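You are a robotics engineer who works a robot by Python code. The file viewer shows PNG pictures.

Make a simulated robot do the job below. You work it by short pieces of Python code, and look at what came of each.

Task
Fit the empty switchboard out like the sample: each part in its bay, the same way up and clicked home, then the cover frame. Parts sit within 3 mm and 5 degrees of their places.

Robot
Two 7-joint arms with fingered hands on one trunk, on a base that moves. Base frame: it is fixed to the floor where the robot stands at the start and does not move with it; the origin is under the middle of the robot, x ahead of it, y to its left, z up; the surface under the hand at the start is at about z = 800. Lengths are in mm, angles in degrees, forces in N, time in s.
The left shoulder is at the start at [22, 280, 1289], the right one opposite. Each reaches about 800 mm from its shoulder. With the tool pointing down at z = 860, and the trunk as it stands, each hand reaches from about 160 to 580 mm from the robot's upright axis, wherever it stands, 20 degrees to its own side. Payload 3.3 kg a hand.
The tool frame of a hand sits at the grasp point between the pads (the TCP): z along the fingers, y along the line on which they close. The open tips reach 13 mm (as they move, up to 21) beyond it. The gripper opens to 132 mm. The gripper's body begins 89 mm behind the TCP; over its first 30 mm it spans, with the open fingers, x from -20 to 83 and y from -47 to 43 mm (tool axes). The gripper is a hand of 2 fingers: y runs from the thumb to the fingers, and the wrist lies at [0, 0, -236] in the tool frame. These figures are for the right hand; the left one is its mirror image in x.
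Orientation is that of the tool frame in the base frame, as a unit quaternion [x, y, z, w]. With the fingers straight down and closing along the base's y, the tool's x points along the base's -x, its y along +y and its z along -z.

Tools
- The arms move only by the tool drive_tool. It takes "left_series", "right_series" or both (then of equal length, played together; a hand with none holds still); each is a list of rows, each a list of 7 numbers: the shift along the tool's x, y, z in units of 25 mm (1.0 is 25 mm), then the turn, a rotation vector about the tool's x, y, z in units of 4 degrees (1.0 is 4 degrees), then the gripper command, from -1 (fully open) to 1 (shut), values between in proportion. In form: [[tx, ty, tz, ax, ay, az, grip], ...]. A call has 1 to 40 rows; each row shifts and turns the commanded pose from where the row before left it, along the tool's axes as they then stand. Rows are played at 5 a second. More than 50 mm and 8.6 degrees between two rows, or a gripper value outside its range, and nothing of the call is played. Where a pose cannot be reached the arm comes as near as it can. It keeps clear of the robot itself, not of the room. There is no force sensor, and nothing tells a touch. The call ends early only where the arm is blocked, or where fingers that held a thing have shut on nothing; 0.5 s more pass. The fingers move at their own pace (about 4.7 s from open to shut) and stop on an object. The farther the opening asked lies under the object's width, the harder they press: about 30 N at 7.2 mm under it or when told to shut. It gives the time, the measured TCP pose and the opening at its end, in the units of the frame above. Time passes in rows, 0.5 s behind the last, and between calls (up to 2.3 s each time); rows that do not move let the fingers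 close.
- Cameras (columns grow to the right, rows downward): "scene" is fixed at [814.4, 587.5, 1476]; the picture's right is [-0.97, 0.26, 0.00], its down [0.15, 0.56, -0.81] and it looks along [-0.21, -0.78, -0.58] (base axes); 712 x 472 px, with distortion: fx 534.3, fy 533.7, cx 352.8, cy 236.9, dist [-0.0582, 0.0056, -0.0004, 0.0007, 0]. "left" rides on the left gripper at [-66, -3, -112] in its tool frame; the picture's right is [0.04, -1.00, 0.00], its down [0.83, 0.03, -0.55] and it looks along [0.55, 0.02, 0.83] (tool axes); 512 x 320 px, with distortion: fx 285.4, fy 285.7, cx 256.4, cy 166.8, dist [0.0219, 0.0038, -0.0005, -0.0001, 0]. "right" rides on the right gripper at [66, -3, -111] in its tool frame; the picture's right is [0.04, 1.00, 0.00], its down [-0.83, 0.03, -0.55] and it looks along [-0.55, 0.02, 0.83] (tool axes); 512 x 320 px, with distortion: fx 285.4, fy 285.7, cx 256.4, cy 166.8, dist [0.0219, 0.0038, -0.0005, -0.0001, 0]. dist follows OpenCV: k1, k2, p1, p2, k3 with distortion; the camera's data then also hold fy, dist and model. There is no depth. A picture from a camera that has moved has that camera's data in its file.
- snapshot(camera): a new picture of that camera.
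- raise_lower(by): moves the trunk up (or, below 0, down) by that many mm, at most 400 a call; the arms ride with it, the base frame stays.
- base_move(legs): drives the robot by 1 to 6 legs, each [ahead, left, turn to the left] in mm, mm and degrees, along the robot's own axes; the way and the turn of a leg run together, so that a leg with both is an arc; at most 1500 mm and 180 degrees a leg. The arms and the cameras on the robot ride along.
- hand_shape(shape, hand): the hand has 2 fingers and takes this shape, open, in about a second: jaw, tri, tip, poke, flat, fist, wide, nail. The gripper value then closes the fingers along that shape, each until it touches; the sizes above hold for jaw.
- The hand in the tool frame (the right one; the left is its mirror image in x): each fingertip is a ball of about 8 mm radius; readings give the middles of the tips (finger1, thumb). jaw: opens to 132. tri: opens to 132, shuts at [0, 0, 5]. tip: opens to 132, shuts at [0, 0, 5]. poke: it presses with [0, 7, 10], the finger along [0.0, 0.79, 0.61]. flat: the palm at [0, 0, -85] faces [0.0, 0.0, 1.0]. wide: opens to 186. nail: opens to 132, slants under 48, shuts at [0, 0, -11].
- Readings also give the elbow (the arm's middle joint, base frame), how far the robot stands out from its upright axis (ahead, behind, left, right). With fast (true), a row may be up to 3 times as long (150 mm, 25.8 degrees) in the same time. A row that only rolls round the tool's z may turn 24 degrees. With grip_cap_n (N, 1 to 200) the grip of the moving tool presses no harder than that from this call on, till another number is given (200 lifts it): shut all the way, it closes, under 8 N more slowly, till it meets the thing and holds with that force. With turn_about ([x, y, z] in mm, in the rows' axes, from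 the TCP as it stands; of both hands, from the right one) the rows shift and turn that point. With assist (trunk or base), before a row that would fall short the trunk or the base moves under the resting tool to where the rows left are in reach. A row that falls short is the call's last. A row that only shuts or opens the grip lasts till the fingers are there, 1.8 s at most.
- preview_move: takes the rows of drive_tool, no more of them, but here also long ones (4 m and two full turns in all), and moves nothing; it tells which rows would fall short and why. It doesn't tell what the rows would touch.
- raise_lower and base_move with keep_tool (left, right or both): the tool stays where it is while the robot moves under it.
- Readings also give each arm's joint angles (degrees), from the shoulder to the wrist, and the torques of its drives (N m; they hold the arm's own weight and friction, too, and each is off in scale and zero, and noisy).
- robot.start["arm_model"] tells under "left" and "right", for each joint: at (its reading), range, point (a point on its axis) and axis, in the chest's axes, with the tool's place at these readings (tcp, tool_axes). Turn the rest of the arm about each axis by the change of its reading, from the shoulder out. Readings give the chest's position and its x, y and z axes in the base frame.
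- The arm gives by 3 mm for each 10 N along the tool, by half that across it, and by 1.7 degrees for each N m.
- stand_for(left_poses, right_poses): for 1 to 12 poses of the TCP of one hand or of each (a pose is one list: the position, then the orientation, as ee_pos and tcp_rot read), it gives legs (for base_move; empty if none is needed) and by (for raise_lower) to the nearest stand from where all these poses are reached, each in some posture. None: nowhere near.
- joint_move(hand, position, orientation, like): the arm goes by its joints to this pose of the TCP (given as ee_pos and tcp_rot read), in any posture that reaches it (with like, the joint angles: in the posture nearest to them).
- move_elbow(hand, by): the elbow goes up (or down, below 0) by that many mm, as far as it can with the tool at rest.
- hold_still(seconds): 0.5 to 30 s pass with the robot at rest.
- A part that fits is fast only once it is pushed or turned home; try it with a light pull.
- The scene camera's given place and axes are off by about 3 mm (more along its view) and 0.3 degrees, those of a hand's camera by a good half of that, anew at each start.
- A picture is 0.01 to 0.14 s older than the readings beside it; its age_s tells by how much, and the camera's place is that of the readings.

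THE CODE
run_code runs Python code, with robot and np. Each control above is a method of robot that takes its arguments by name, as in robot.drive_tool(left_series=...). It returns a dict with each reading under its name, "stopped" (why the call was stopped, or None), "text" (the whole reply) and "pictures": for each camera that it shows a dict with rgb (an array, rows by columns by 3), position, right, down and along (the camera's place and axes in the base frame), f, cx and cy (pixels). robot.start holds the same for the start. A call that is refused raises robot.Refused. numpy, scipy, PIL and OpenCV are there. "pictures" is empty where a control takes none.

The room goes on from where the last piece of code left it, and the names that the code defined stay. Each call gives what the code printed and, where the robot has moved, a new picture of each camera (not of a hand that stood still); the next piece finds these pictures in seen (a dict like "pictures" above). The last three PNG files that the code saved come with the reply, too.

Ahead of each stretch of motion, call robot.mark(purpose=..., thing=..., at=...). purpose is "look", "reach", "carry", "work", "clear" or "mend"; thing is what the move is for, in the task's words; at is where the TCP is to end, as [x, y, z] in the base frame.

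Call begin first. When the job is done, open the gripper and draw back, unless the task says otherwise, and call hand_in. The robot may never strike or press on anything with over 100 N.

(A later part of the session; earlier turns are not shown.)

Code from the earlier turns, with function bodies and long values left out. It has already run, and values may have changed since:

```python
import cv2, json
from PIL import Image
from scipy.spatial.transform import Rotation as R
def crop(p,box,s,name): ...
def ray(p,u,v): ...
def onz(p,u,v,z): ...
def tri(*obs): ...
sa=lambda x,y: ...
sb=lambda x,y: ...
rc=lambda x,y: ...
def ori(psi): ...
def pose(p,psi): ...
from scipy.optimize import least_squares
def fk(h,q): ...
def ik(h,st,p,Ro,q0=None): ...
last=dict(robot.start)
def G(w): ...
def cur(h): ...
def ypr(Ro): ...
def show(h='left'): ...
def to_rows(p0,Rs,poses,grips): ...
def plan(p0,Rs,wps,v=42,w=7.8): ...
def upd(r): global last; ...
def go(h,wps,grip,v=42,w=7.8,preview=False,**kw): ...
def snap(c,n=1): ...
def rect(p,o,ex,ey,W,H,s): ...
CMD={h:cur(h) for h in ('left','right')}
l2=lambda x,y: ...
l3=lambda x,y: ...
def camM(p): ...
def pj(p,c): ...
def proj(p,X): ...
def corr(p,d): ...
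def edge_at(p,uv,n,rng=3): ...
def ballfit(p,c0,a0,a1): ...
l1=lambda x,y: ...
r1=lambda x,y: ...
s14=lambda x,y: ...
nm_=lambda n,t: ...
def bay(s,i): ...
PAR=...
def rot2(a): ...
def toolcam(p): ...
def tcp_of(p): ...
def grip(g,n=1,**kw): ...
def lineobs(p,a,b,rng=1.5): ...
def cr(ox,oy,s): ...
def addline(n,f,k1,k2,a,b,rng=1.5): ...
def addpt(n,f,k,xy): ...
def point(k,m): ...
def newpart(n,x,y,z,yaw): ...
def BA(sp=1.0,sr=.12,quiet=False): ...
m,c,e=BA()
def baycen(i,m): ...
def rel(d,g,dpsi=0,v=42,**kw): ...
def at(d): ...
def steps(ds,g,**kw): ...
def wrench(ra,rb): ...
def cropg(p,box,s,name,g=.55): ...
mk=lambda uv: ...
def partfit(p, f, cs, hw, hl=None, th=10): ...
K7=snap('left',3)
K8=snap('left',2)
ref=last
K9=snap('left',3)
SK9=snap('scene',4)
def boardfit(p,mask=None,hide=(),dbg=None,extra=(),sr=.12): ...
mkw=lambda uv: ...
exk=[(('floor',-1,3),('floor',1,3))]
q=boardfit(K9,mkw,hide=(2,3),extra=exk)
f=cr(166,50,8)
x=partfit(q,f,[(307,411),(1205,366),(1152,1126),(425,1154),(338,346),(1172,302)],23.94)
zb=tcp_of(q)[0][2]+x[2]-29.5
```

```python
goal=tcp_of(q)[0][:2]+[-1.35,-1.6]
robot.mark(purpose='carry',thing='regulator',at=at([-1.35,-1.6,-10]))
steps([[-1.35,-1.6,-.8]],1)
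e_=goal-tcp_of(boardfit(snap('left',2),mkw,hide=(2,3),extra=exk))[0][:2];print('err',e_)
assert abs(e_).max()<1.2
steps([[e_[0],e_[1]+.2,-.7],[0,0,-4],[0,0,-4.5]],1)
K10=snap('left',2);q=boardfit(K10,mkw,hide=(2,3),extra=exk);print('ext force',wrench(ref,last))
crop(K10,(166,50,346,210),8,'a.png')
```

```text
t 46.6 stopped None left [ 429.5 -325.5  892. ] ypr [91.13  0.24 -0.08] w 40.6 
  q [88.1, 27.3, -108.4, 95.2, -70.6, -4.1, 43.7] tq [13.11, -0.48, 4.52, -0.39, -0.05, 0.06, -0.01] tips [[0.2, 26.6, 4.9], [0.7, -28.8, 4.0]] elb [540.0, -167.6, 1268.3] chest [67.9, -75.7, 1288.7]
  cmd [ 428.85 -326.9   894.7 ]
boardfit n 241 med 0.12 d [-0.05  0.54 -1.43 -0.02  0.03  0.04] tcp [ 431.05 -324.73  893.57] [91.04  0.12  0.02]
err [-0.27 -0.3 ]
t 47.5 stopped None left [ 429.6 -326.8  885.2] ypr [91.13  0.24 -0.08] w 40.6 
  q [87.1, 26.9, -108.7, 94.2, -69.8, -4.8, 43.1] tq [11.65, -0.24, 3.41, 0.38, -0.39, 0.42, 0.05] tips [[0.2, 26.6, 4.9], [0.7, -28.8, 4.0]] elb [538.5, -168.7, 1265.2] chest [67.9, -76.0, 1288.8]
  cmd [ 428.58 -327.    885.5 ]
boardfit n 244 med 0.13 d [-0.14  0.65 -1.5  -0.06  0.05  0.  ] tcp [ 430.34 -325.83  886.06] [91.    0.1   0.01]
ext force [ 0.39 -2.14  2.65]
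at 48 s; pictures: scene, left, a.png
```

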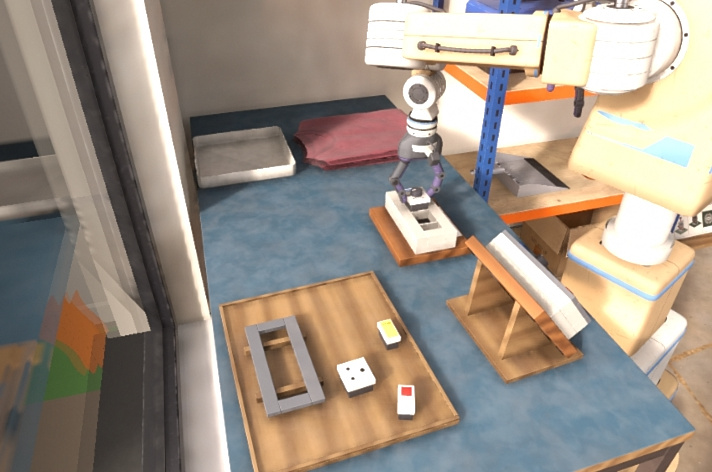

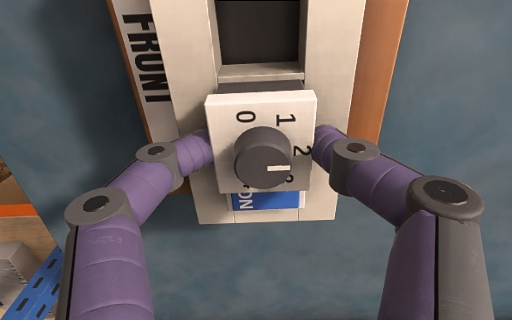

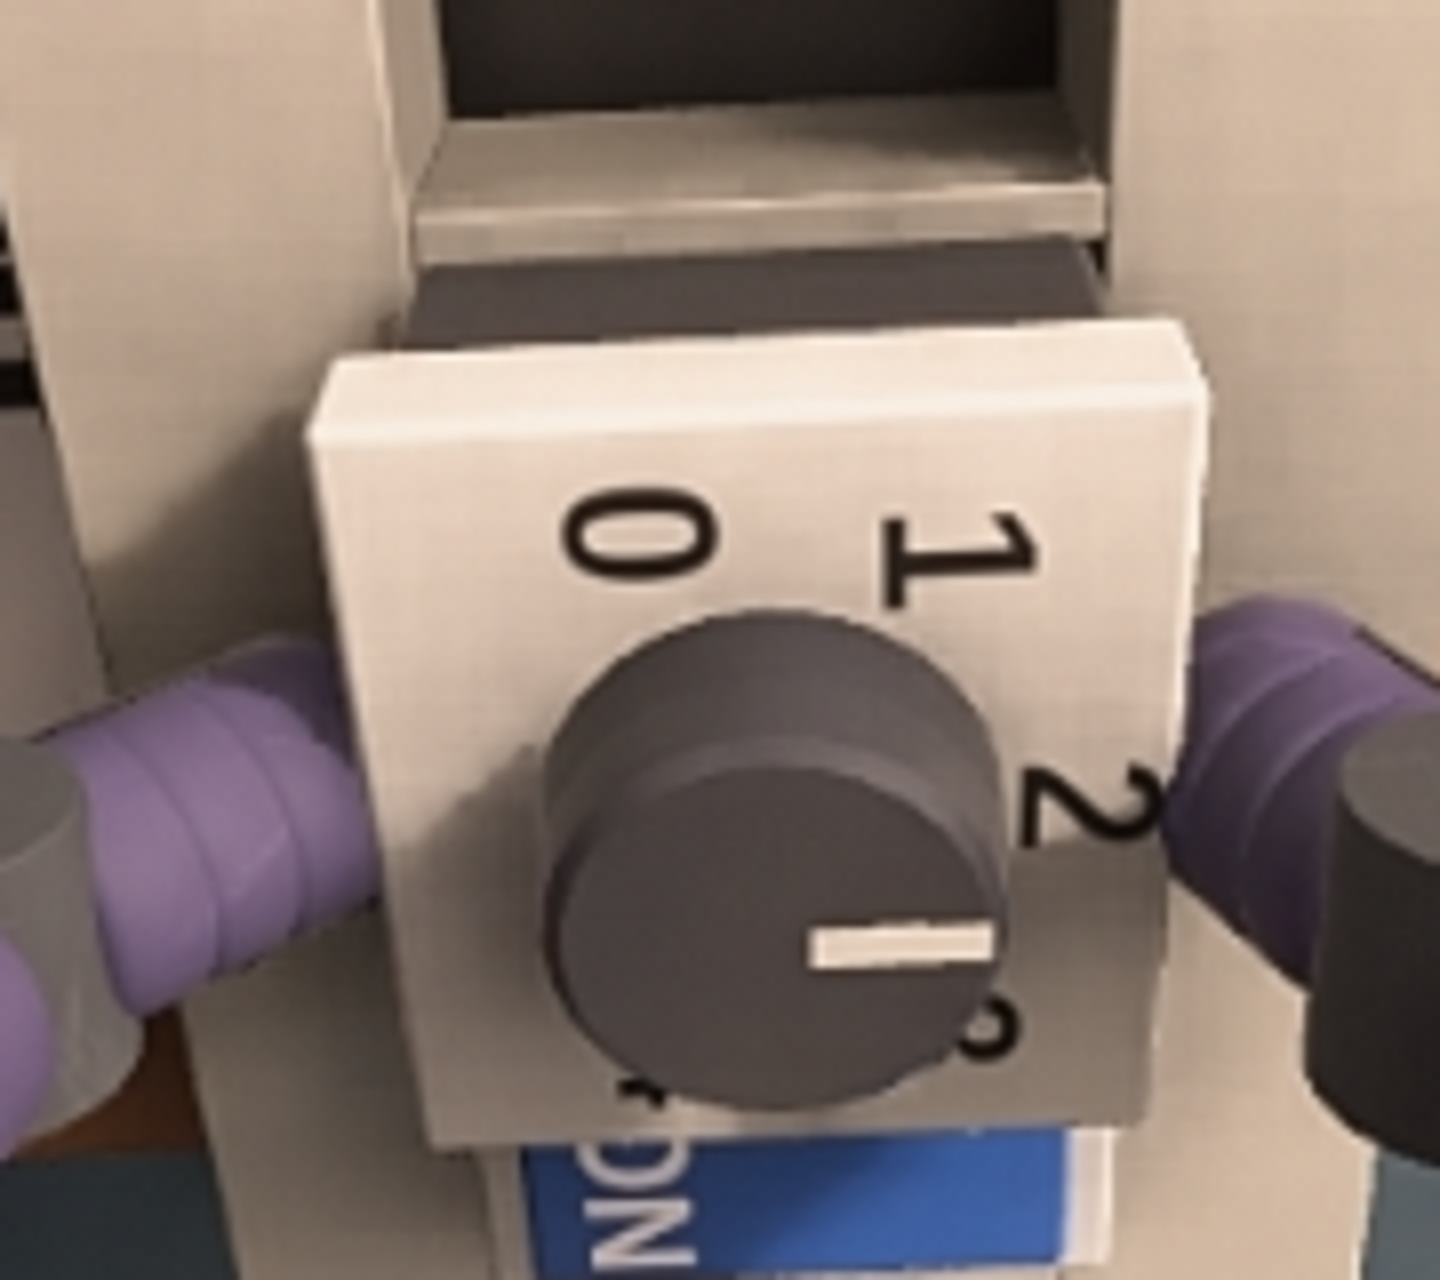

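```python
def partfit6(p,f,cs,hw,hl=None,th=10,lines=[(1,2),(2,3),(3,0),(4,5)]):
    hl=hl or PAR['cl'];cs=[np.array(f(*x)) for x in cs];p0,Ro=tcp_of(p);psi=ypr(Ro)[0];bw=hw-1.77;bl=19.4
    loc=np.array([[hw,hl,0],[hw,-hl,0],[-hw,-hl,0],[-hw,hl,0],[hw,hl,-th],[hw,-hl,-th],[bw,bl,-27.5],[bw,-bl,-27.5],[-bw,-bl,-27.5],[-bw,bl,-27.5]])
    LL=[(i,j,lineobs(p,cs[i]+.1*(cs[j]-cs[i]),cs[i]+.9*(cs[j]-cs[i]))) for i,j in lines]
    W=lambda x:R.from_euler('ZYX',[psi+x[3],x[4],x[5]],degrees=True).apply(loc)+p0+x[:3]
    def fn(x):
        X=W(x);r=[(proj(p,X[:len(cs)])-cs).ravel()/.4]
        for i,j,ee in LL:
            N=camM(p)@np.cross(X[i]-p['position'],X[j]-p['position']);r.append(np.array(ee)@N/np.linalg.norm(N[:2])*285/.25)
        return np.concatenate(r)
    s=least_squares(fn,[0,0,0,0,0,0]);X=W(s.x)
    print('x',s.x,'cost',round(s.cost,1));B=np.c_[(X[6:,:2]-[PAR['cx'],PAR['cy']])@rot2(PAR['yaw']),X[6:,2]-PAR['z']];print(B);return s.x
q9=boardfit(K9,mkw,hide=(2,3),extra=exk)
partfit6(q9,f,[(307,411),(1205,366),(1152,1126),(425,1154),(338,346),(1172,302),(432,274),(1070,241)],23.94)
partfit6(q,f,[(303,436),(1211,388),(1148,1123),(428,1152),(338,358),(1176,315),(425,268),(1073,235)],23.94)
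SK10=snap('scene',6);crop(SK10,(380,165,450,235),15,'b.png')
K10=snap('left',6);cropg(K10,(206,66,316,106),13,'a.png',.7)
cropg(snap('right',8),(277,255,352,320),16,'c.png')
```

```text
boardfit n 248 med 0.12 d [ 0.25 -0.03  0.12 -0.04  0.03  0.01] tcp [ 432.13 -323.43  894.25] [91.03  0.03 -0.08]
x [0.33 0.56 0.41 0.56 0.06 0.07] cost 2.3
[[-18.07  -0.67   4.58]
 [ 20.73  -0.54   4.53]
 [ 20.87 -44.88   4.58]
 [-17.93 -45.01   4.62]]
x [ 0.33 -0.07  0.68  0.37 -3.03  0.34] cost 6.1
[[-19.97  -2.12  -2.01]
 [ 18.83  -2.14  -2.24]
 [ 18.79 -46.42  -4.59]
 [-20.01 -46.4   -4.36]]
at 48 s; pictures: b.png, a.png, c.png
```

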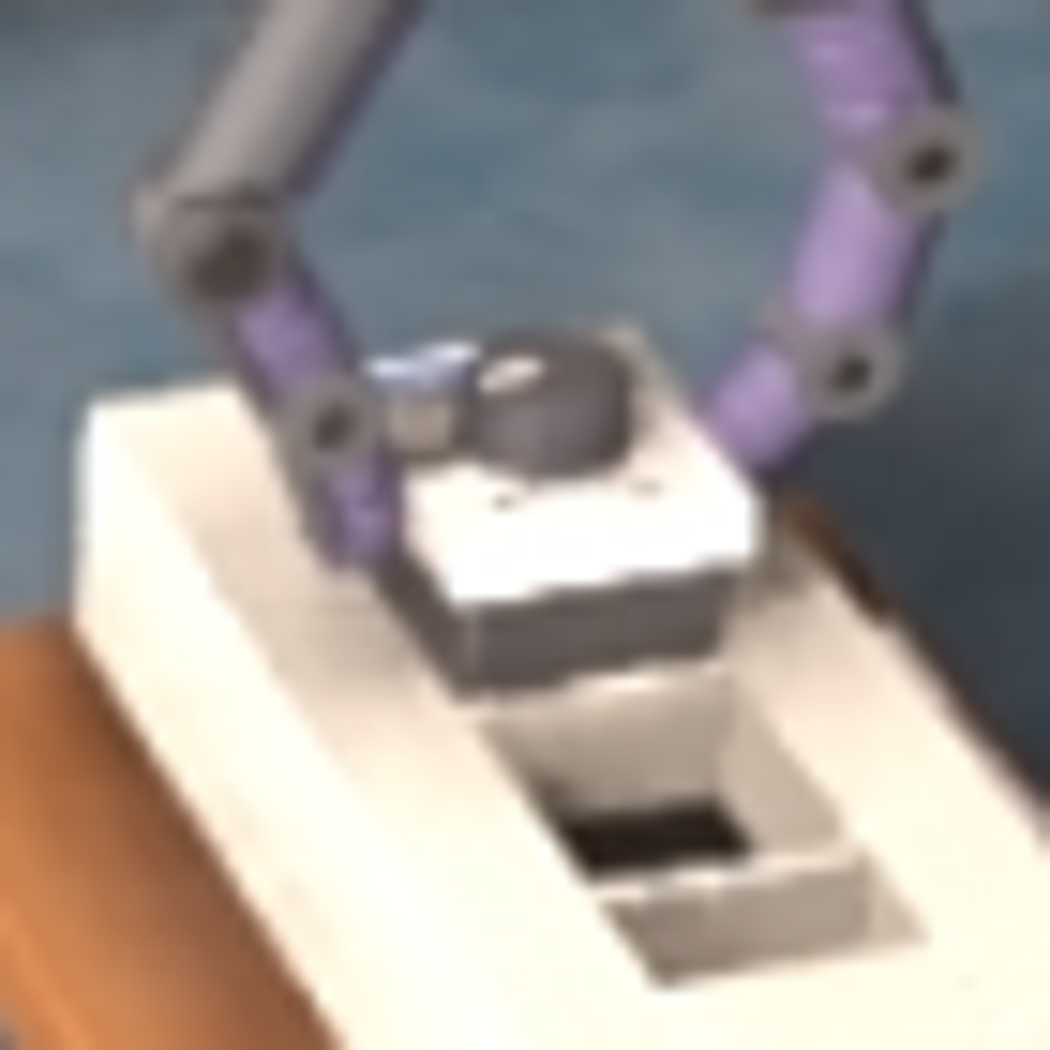

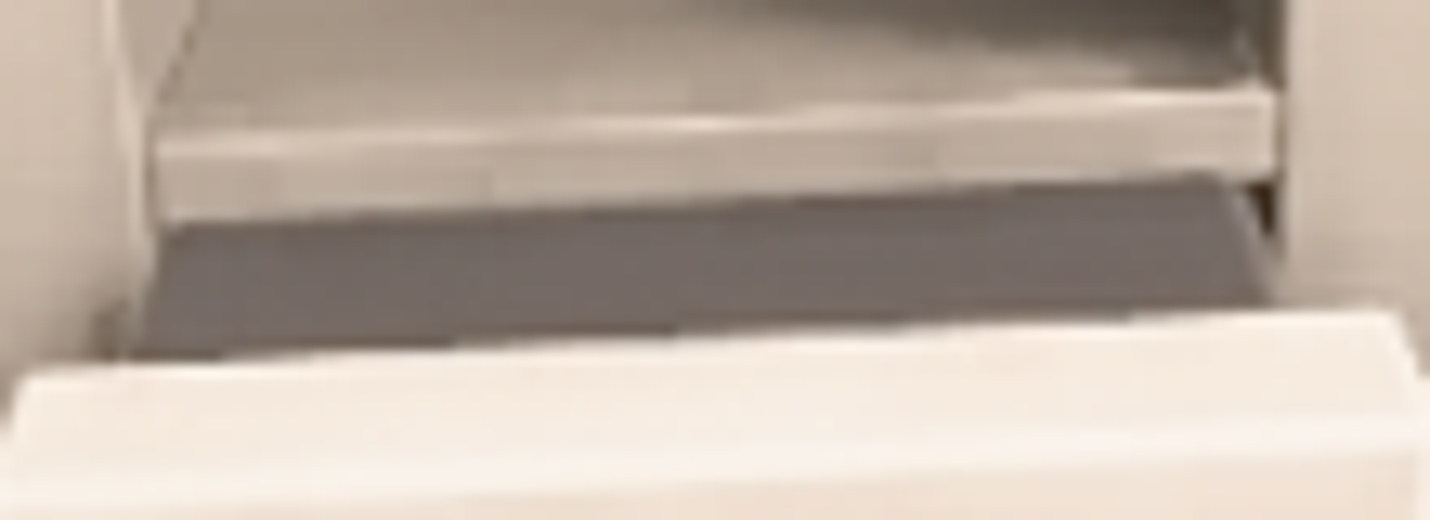

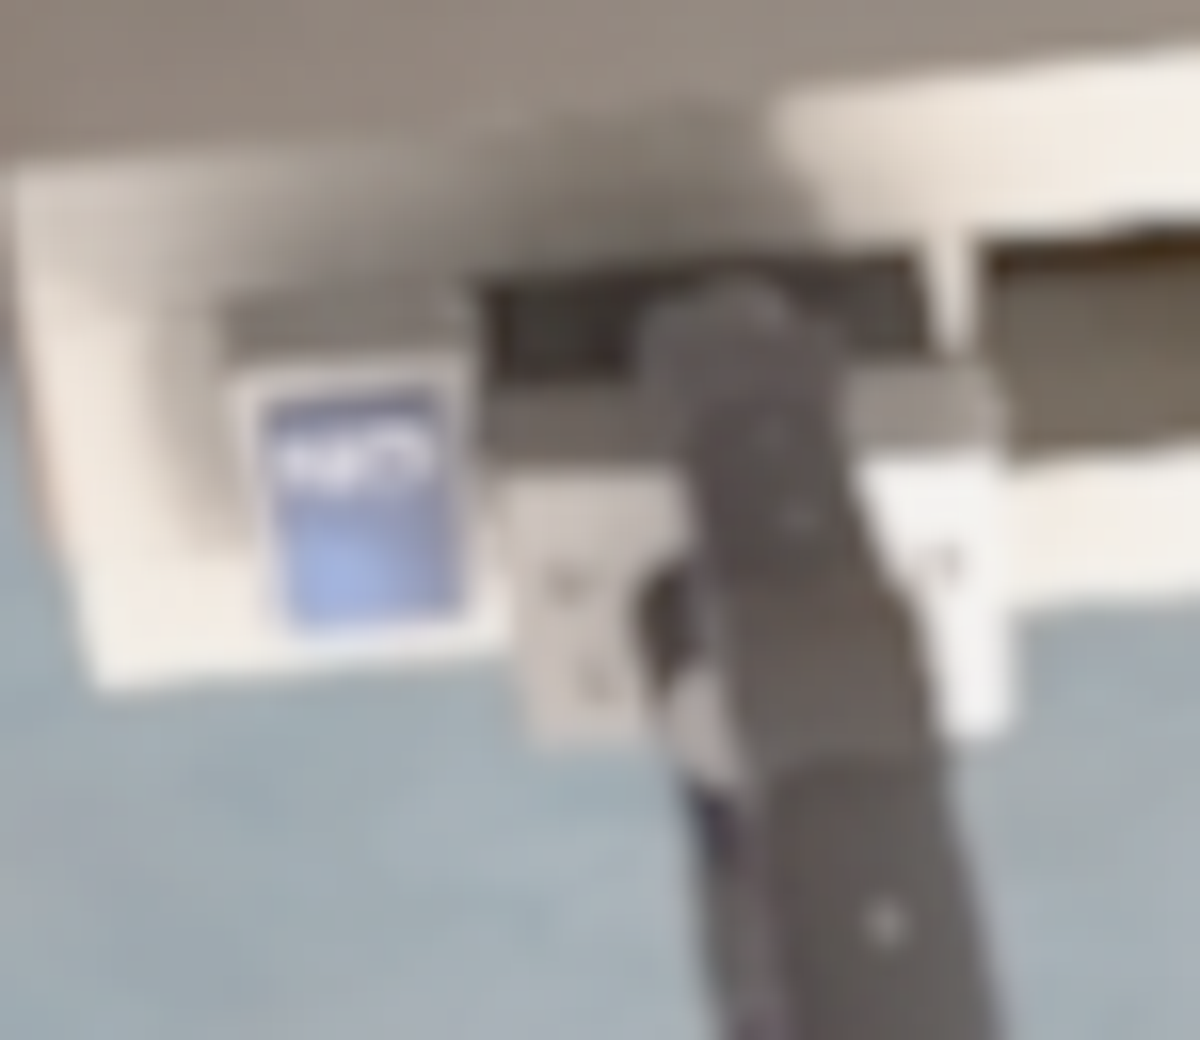

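```python
robot.mark(purpose='mend',thing='regulator',at=at([.5,0,3.2]))
p,Ro=CMD['left'];R2=R.from_euler('x',-3.2,degrees=True)*Ro
po=[(p+[0,0,2],Ro),(p+[.5,-.3,3.4],R2)]
upd(robot.drive_tool(left_series=to_rows(p,Ro,po,[1,1])));CMD['left']=po[-1];show()
K11=snap('left',3);q=boardfit(K11,mkw,hide=(2,3),extra=exk);print('ext force',wrench(ref,last))
crop(K11,(166,50,346,210),8,'a.png');cropg(K11,(206,66,316,106),13,'b.png',.7)
```

```text
t 48.3 stopped None left [ 427.4 -325.9  889. ] ypr [91.13  3.   -0.05] w 40.6 
  q [87.2, 29.2, -108.2, 98.5, -68.6, -8.0, 44.6] tq [12.39, 0.33, 4.34, -0.39, 0.13, -0.03, -0.03] tips [[0.2, 26.6, 4.9], [0.7, -28.8, 4.0]] elb [547.1, -161.4, 1264.1] chest [68.1, -75.2, 1288.7]
boardfit n 234 med 0.13 d [ 0.44  0.54  0.35  0.    0.1  -0.  ] tcp [ 429.51 -324.73  889.7 ] [90.92  2.96  0.1 ]
ext force [-0.06  0.64  2.83]
at 48 s; pictures: scene, left, a.png, b.png
```

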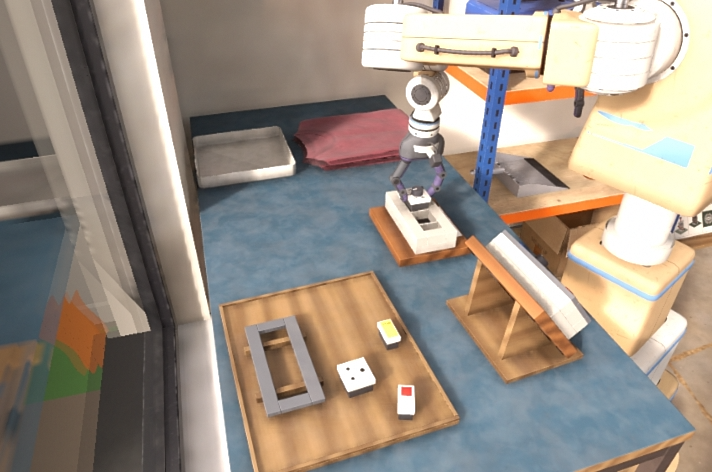

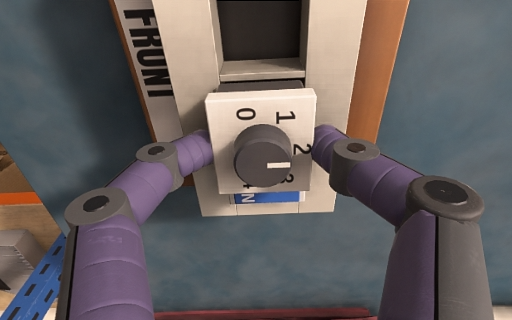

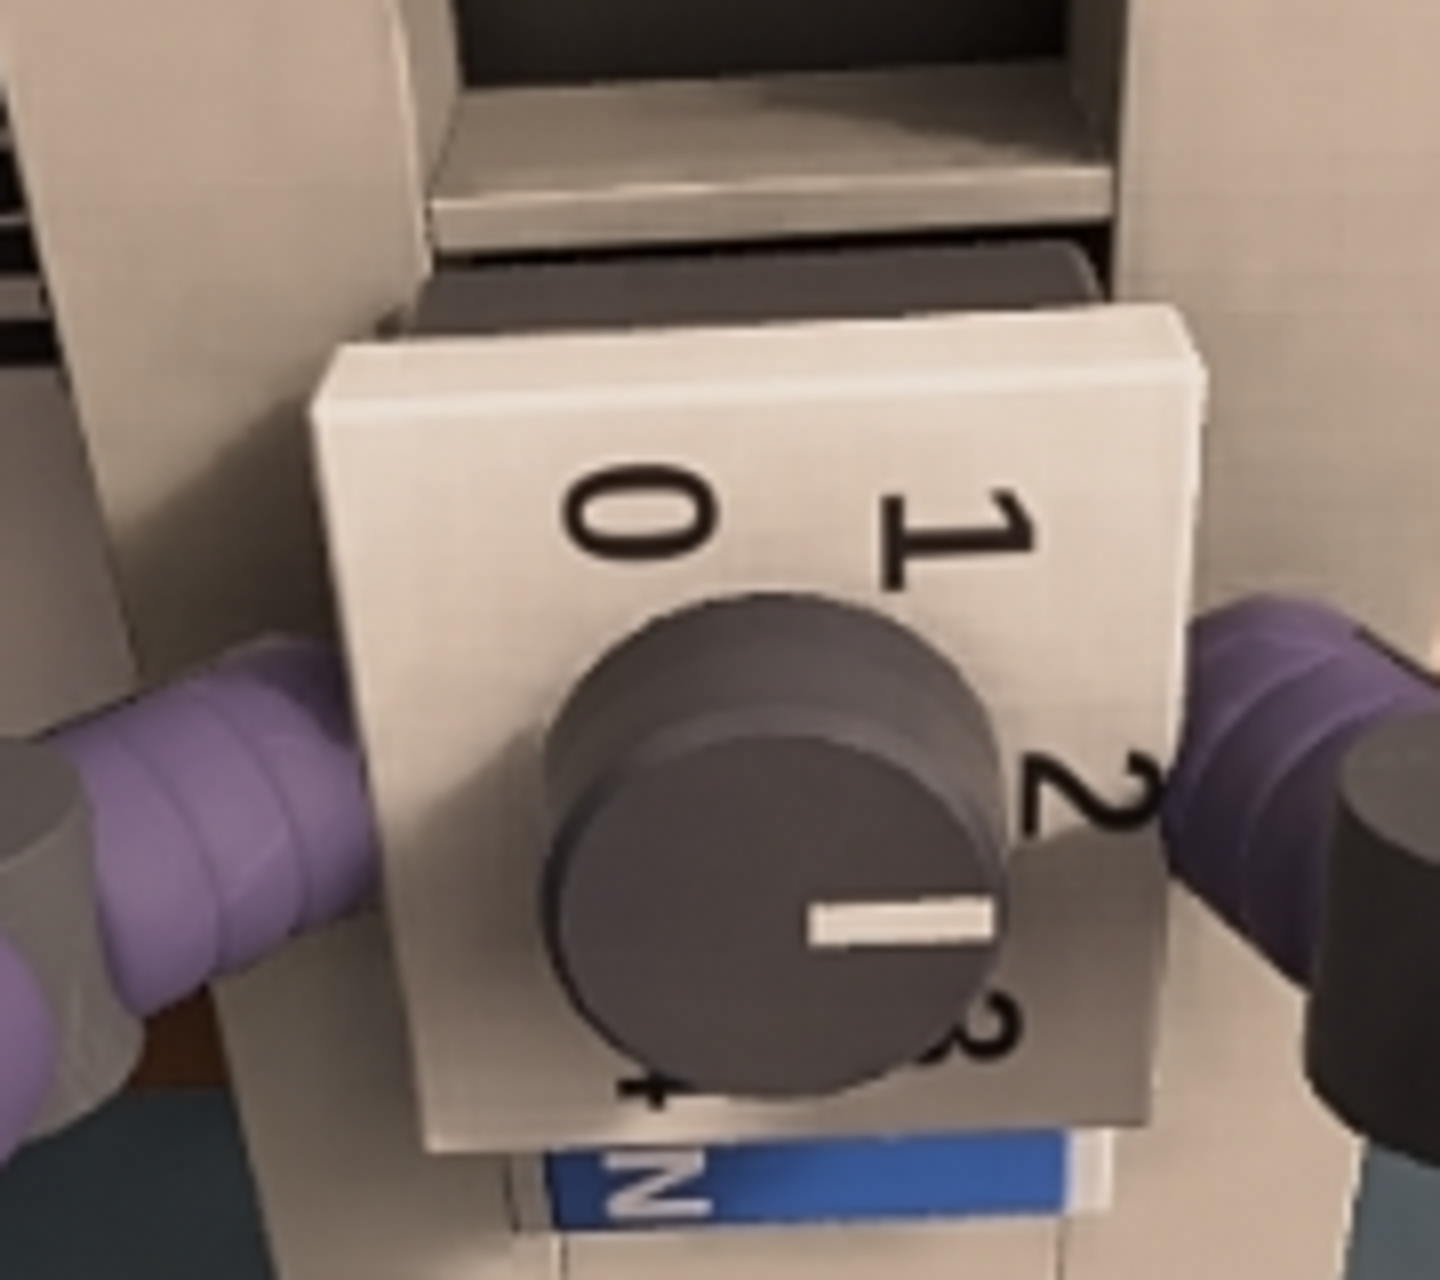

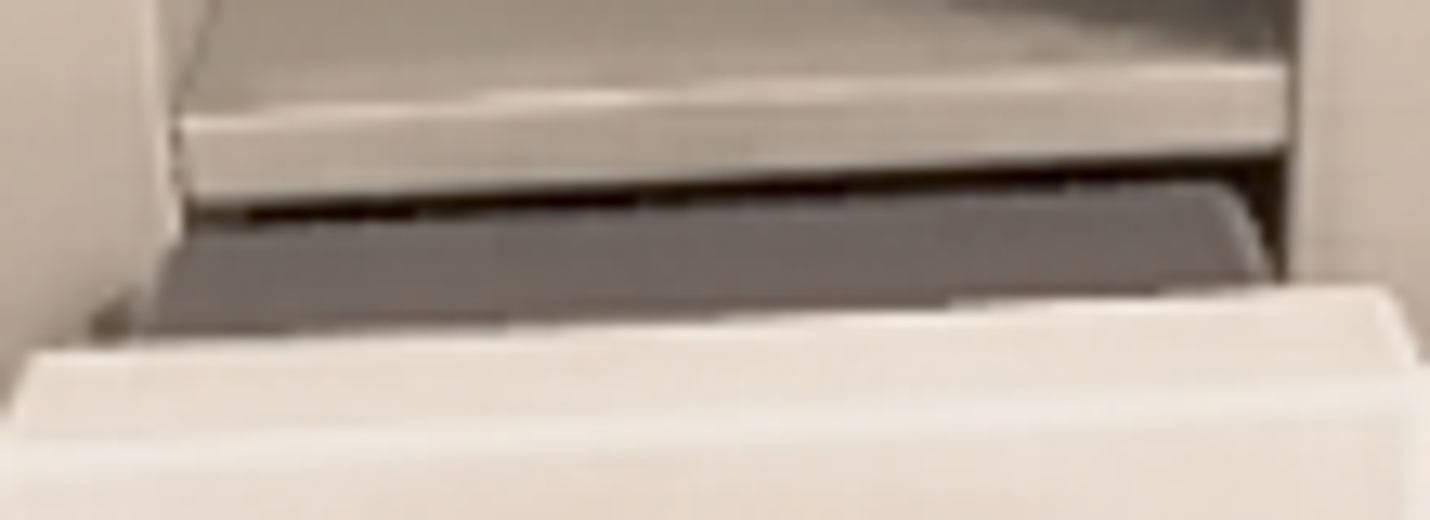

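```python
robot.mark(purpose='carry',thing='regulator',at=at([1.1,0,-2.5]))
steps([[1.1,0,0],[0,0,-2.5]],1)
K12=snap('left',3);q=boardfit(K12,mkw,hide=(2,3),extra=exk);print('ext force',wrench(ref,last))
crop(K12,(166,50,346,210),8,'a.png');cropg(K12,(206,66,316,106),13,'b.png',.7)
```

```text
t 49.3 stopped None left [ 430.3 -325.8  888. ] ypr [91.13  3.   -0.05] w 40.6 
  q [87.0, 29.4, -108.3, 98.3, -68.4, -8.1, 44.2] tq [12.63, 0.43, 4.43, 0.16, 0.05, -0.03, 0.03] tips [[0.2, 26.6, 4.9], [0.7, -28.8, 4.0]] elb [545.7, -161.5, 1262.4] chest [68.0, -75.7, 1288.7]
  cmd [ 430.18 -327.3   886.4 ]
boardfit n 239 med 0.13 d [-0.01  1.54 -0.82 -0.04  0.06 -0.01] tcp [ 431.37 -324.58  888.03] [91.02  2.88  0.11]
ext force [0.03 0.12 1.55]
at 49 s; pictures: scene, a.png, b.png
```

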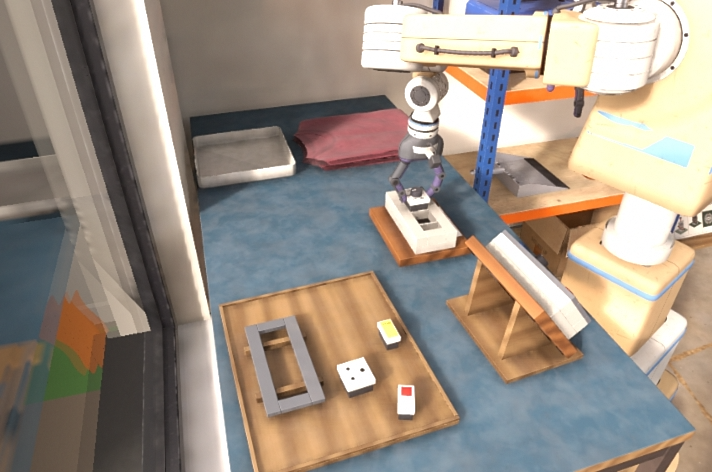

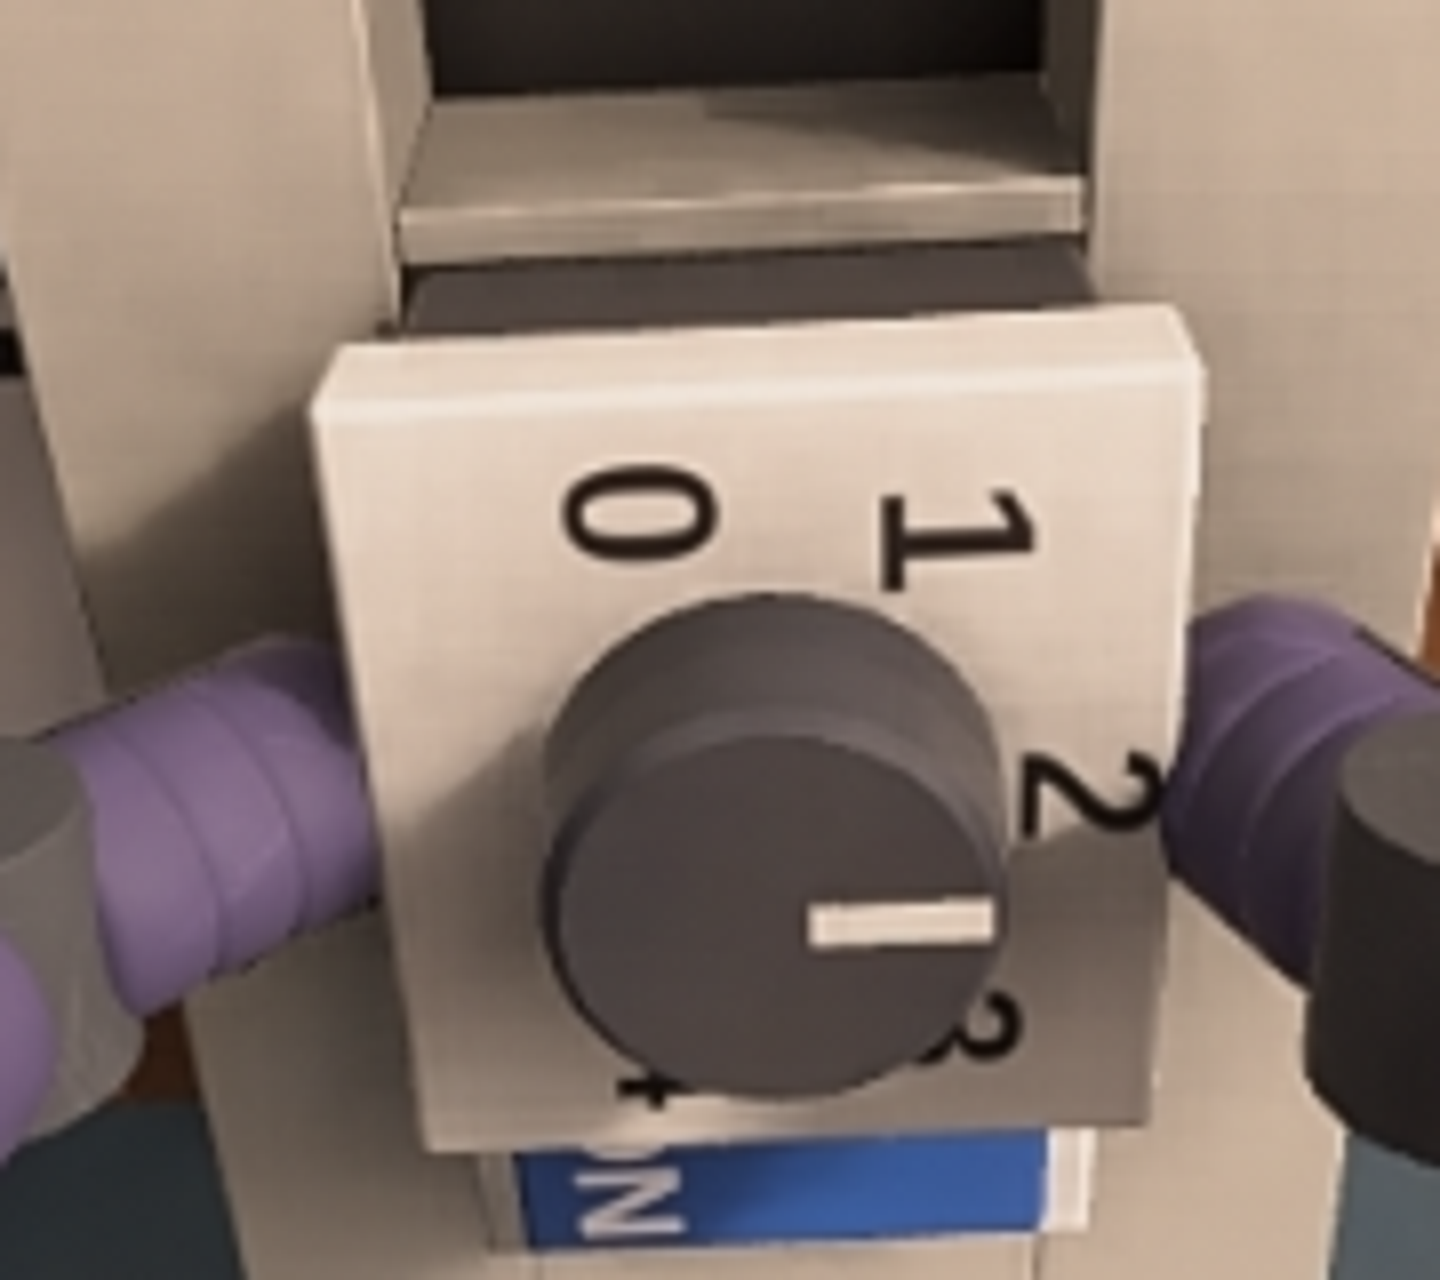

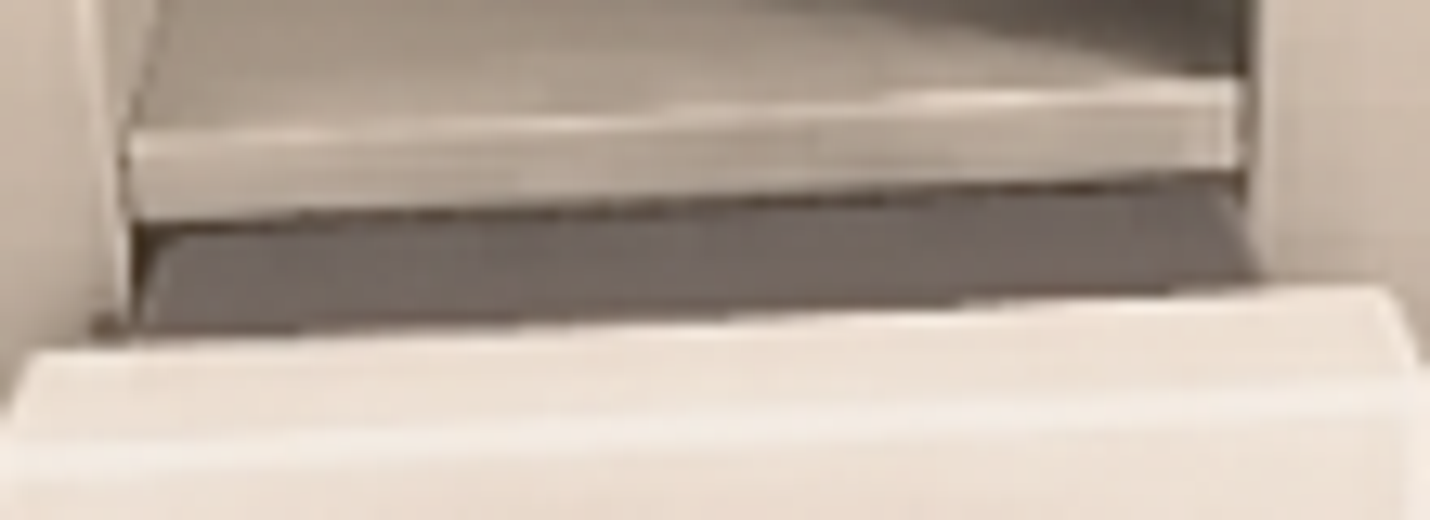

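```python
robot.mark(purpose='carry',thing='regulator',at=at([-1.2,-1,-9]))
p,Ro=CMD['left'];rx=lambda a:R.from_euler('x',a,degrees=True)*Ro
po=[(p+[-.3,0,-3],Ro),(p+[-.8,-.5,-6],rx(1.5)),(p+[-1.2,-1,-9],rx(3.1))]
upd(robot.drive_tool(left_series=to_rows(p,Ro,po,[1]*3)));CMD['left']=po[-1];show();print(CMD['left'][0])
K13=snap('left',3);q=boardfit(K13,mkw,hide=(2,3),extra=exk);print('ext force',wrench(ref,last))
crop(K13,(166,50,346,230),7,'a.png')
```

```text
t 50.1 stopped None left [ 428.4 -327.8  879.5] ypr [91.05 -0.08  0.08] w 40.6 
  q [86.3, 26.3, -108.8, 92.6, -69.5, -4.8, 42.2] tq [13.62, -0.63, 4.73, -0.04, 0.4, 0.18, 0.01] tips [[0.2, 26.6, 4.9], [0.7, -28.8, 4.0]] elb [535.7, -171.1, 1261.9] chest [68.1, -75.9, 1288.7]
[ 428.98 -328.3   877.4 ]
boardfit n 242 med 0.13 d [ 0.41  0.77  0.47 -0.02  0.08 -0.01] tcp [ 430.19 -326.67  880.02] [91.   -0.14  0.09]
ext force [1.11 0.54 0.34]
at 50 s; pictures: scene, left, a.png
```

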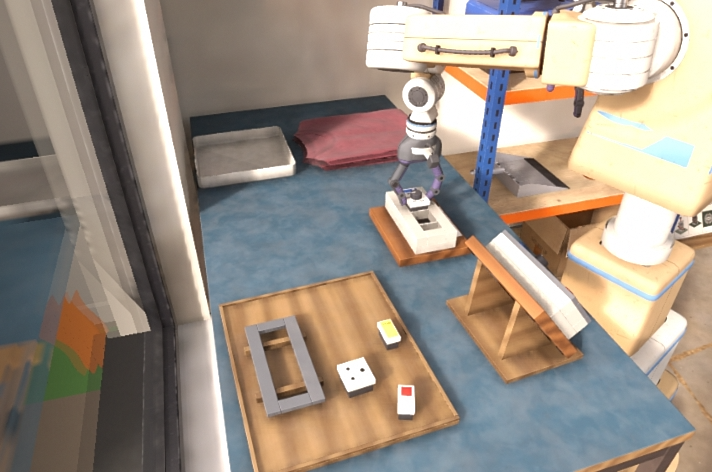

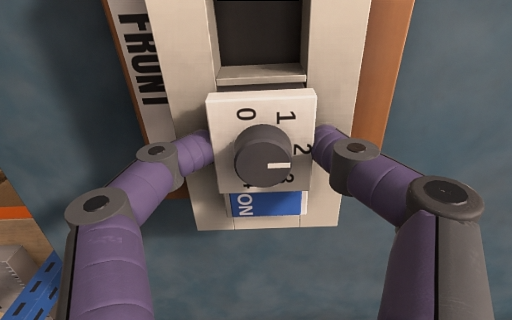

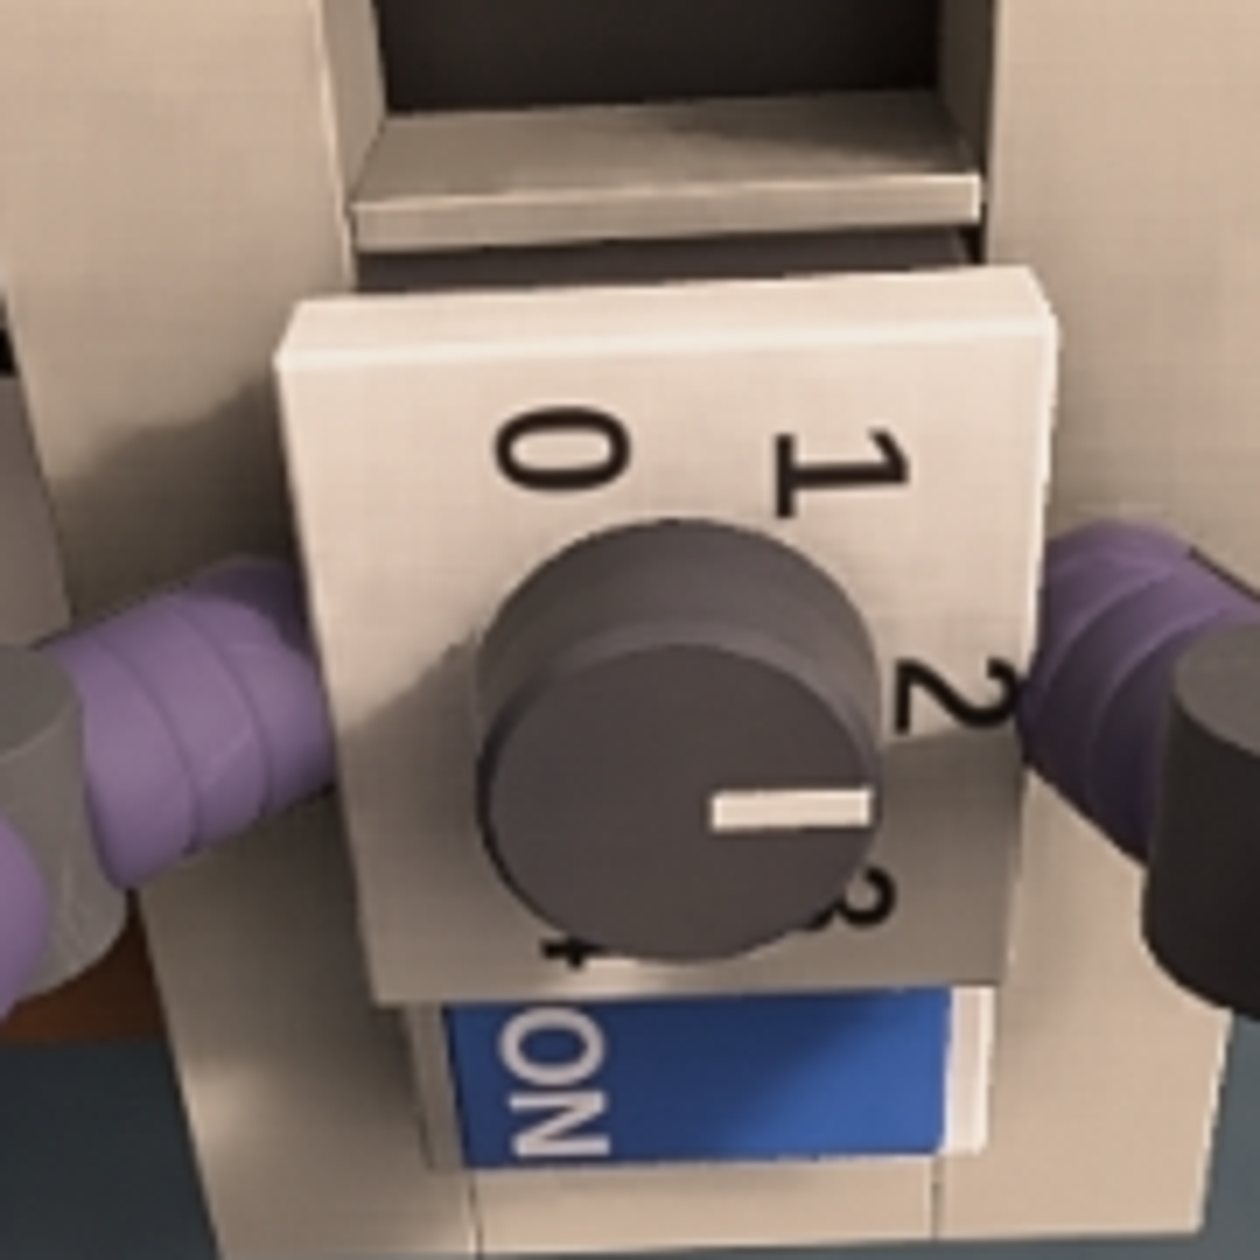

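```python
robot.mark(purpose='carry',thing='regulator',at=at([.6,.4,-3.5]))
steps([[.6,.4,-3.5],[0,0,0]],[1,G(51)])
K14=snap('left',2);q=boardfit(K14,mkw,hide=(2,3),extra=exk);print('ext force',wrench(ref,last))
robot.mark(purpose='work',thing='regulator',at=[430,-327,886])
steps([[0,.5,10],[0,.5,10.5],[0,0,0]],[G(51),G(51),G(28.5)])
K15=snap('left',2);q=boardfit(K15,mkw,hide=(2,3),extra=exk)
crop(K14,(166,50,346,230),6,'a.png');crop(K15,(166,50,346,230),7,'b.png')
crop(snap('scene',4),(380,165,450,235),15,'c.png')
```

```text
t 51.6 stopped None left [ 429.7 -328.4  876.3] ypr [91.21  0.16  0.16] w 50.2 
  q [85.8, 26.3, -108.9, 92.3, -68.9, -5.2, 41.8] tq [11.92, 0.13, 4.0, 0.1, 0.09, 0.21, -0.02] tips [[0.1, 30.7, 5.0], [-0.2, -33.4, 3.9]] elb [536.0, -174.3, 1258.0] chest [67.9, -75.6, 1288.8]
  cmd [ 429.58 -327.9   873.9 ]
boardfit n 247 med 0.12 d [-0.14  0.19 -0.08  0.01  0.01  0.06] tcp [ 430.45 -326.58  876.53] [91.07  0.02  0.14]
ext force [ 0.67 -0.35  3.22]
t 53.8 stopped None left [ 429.5 -324.9  894.3] ypr [91.13  0.16  0.16] w 27.7 
  q [89.2, 27.3, -109.4, 95.5, -70.0, -3.2, 43.9] tq [12.85, 0.17, 4.28, -0.38, -0.01, 0.01, -0.01] tips [[-0.6, 21.8, 5.0], [0.5, -22.3, 5.4]] elb [540.9, -169.8, 1271.5] chest [67.6, -75.7, 1288.2]
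  cmd [ 429.58 -326.9   894.4 ]
boardfit n 239 med 0.13 d [ 0.29  0.78 -0.71 -0.03  0.05  0.05] tcp [ 432.17 -324.51  895.01] [91.01 -0.04  0.11]
at 54 s; pictures: scene, left, a.png, b.png, c.png
```

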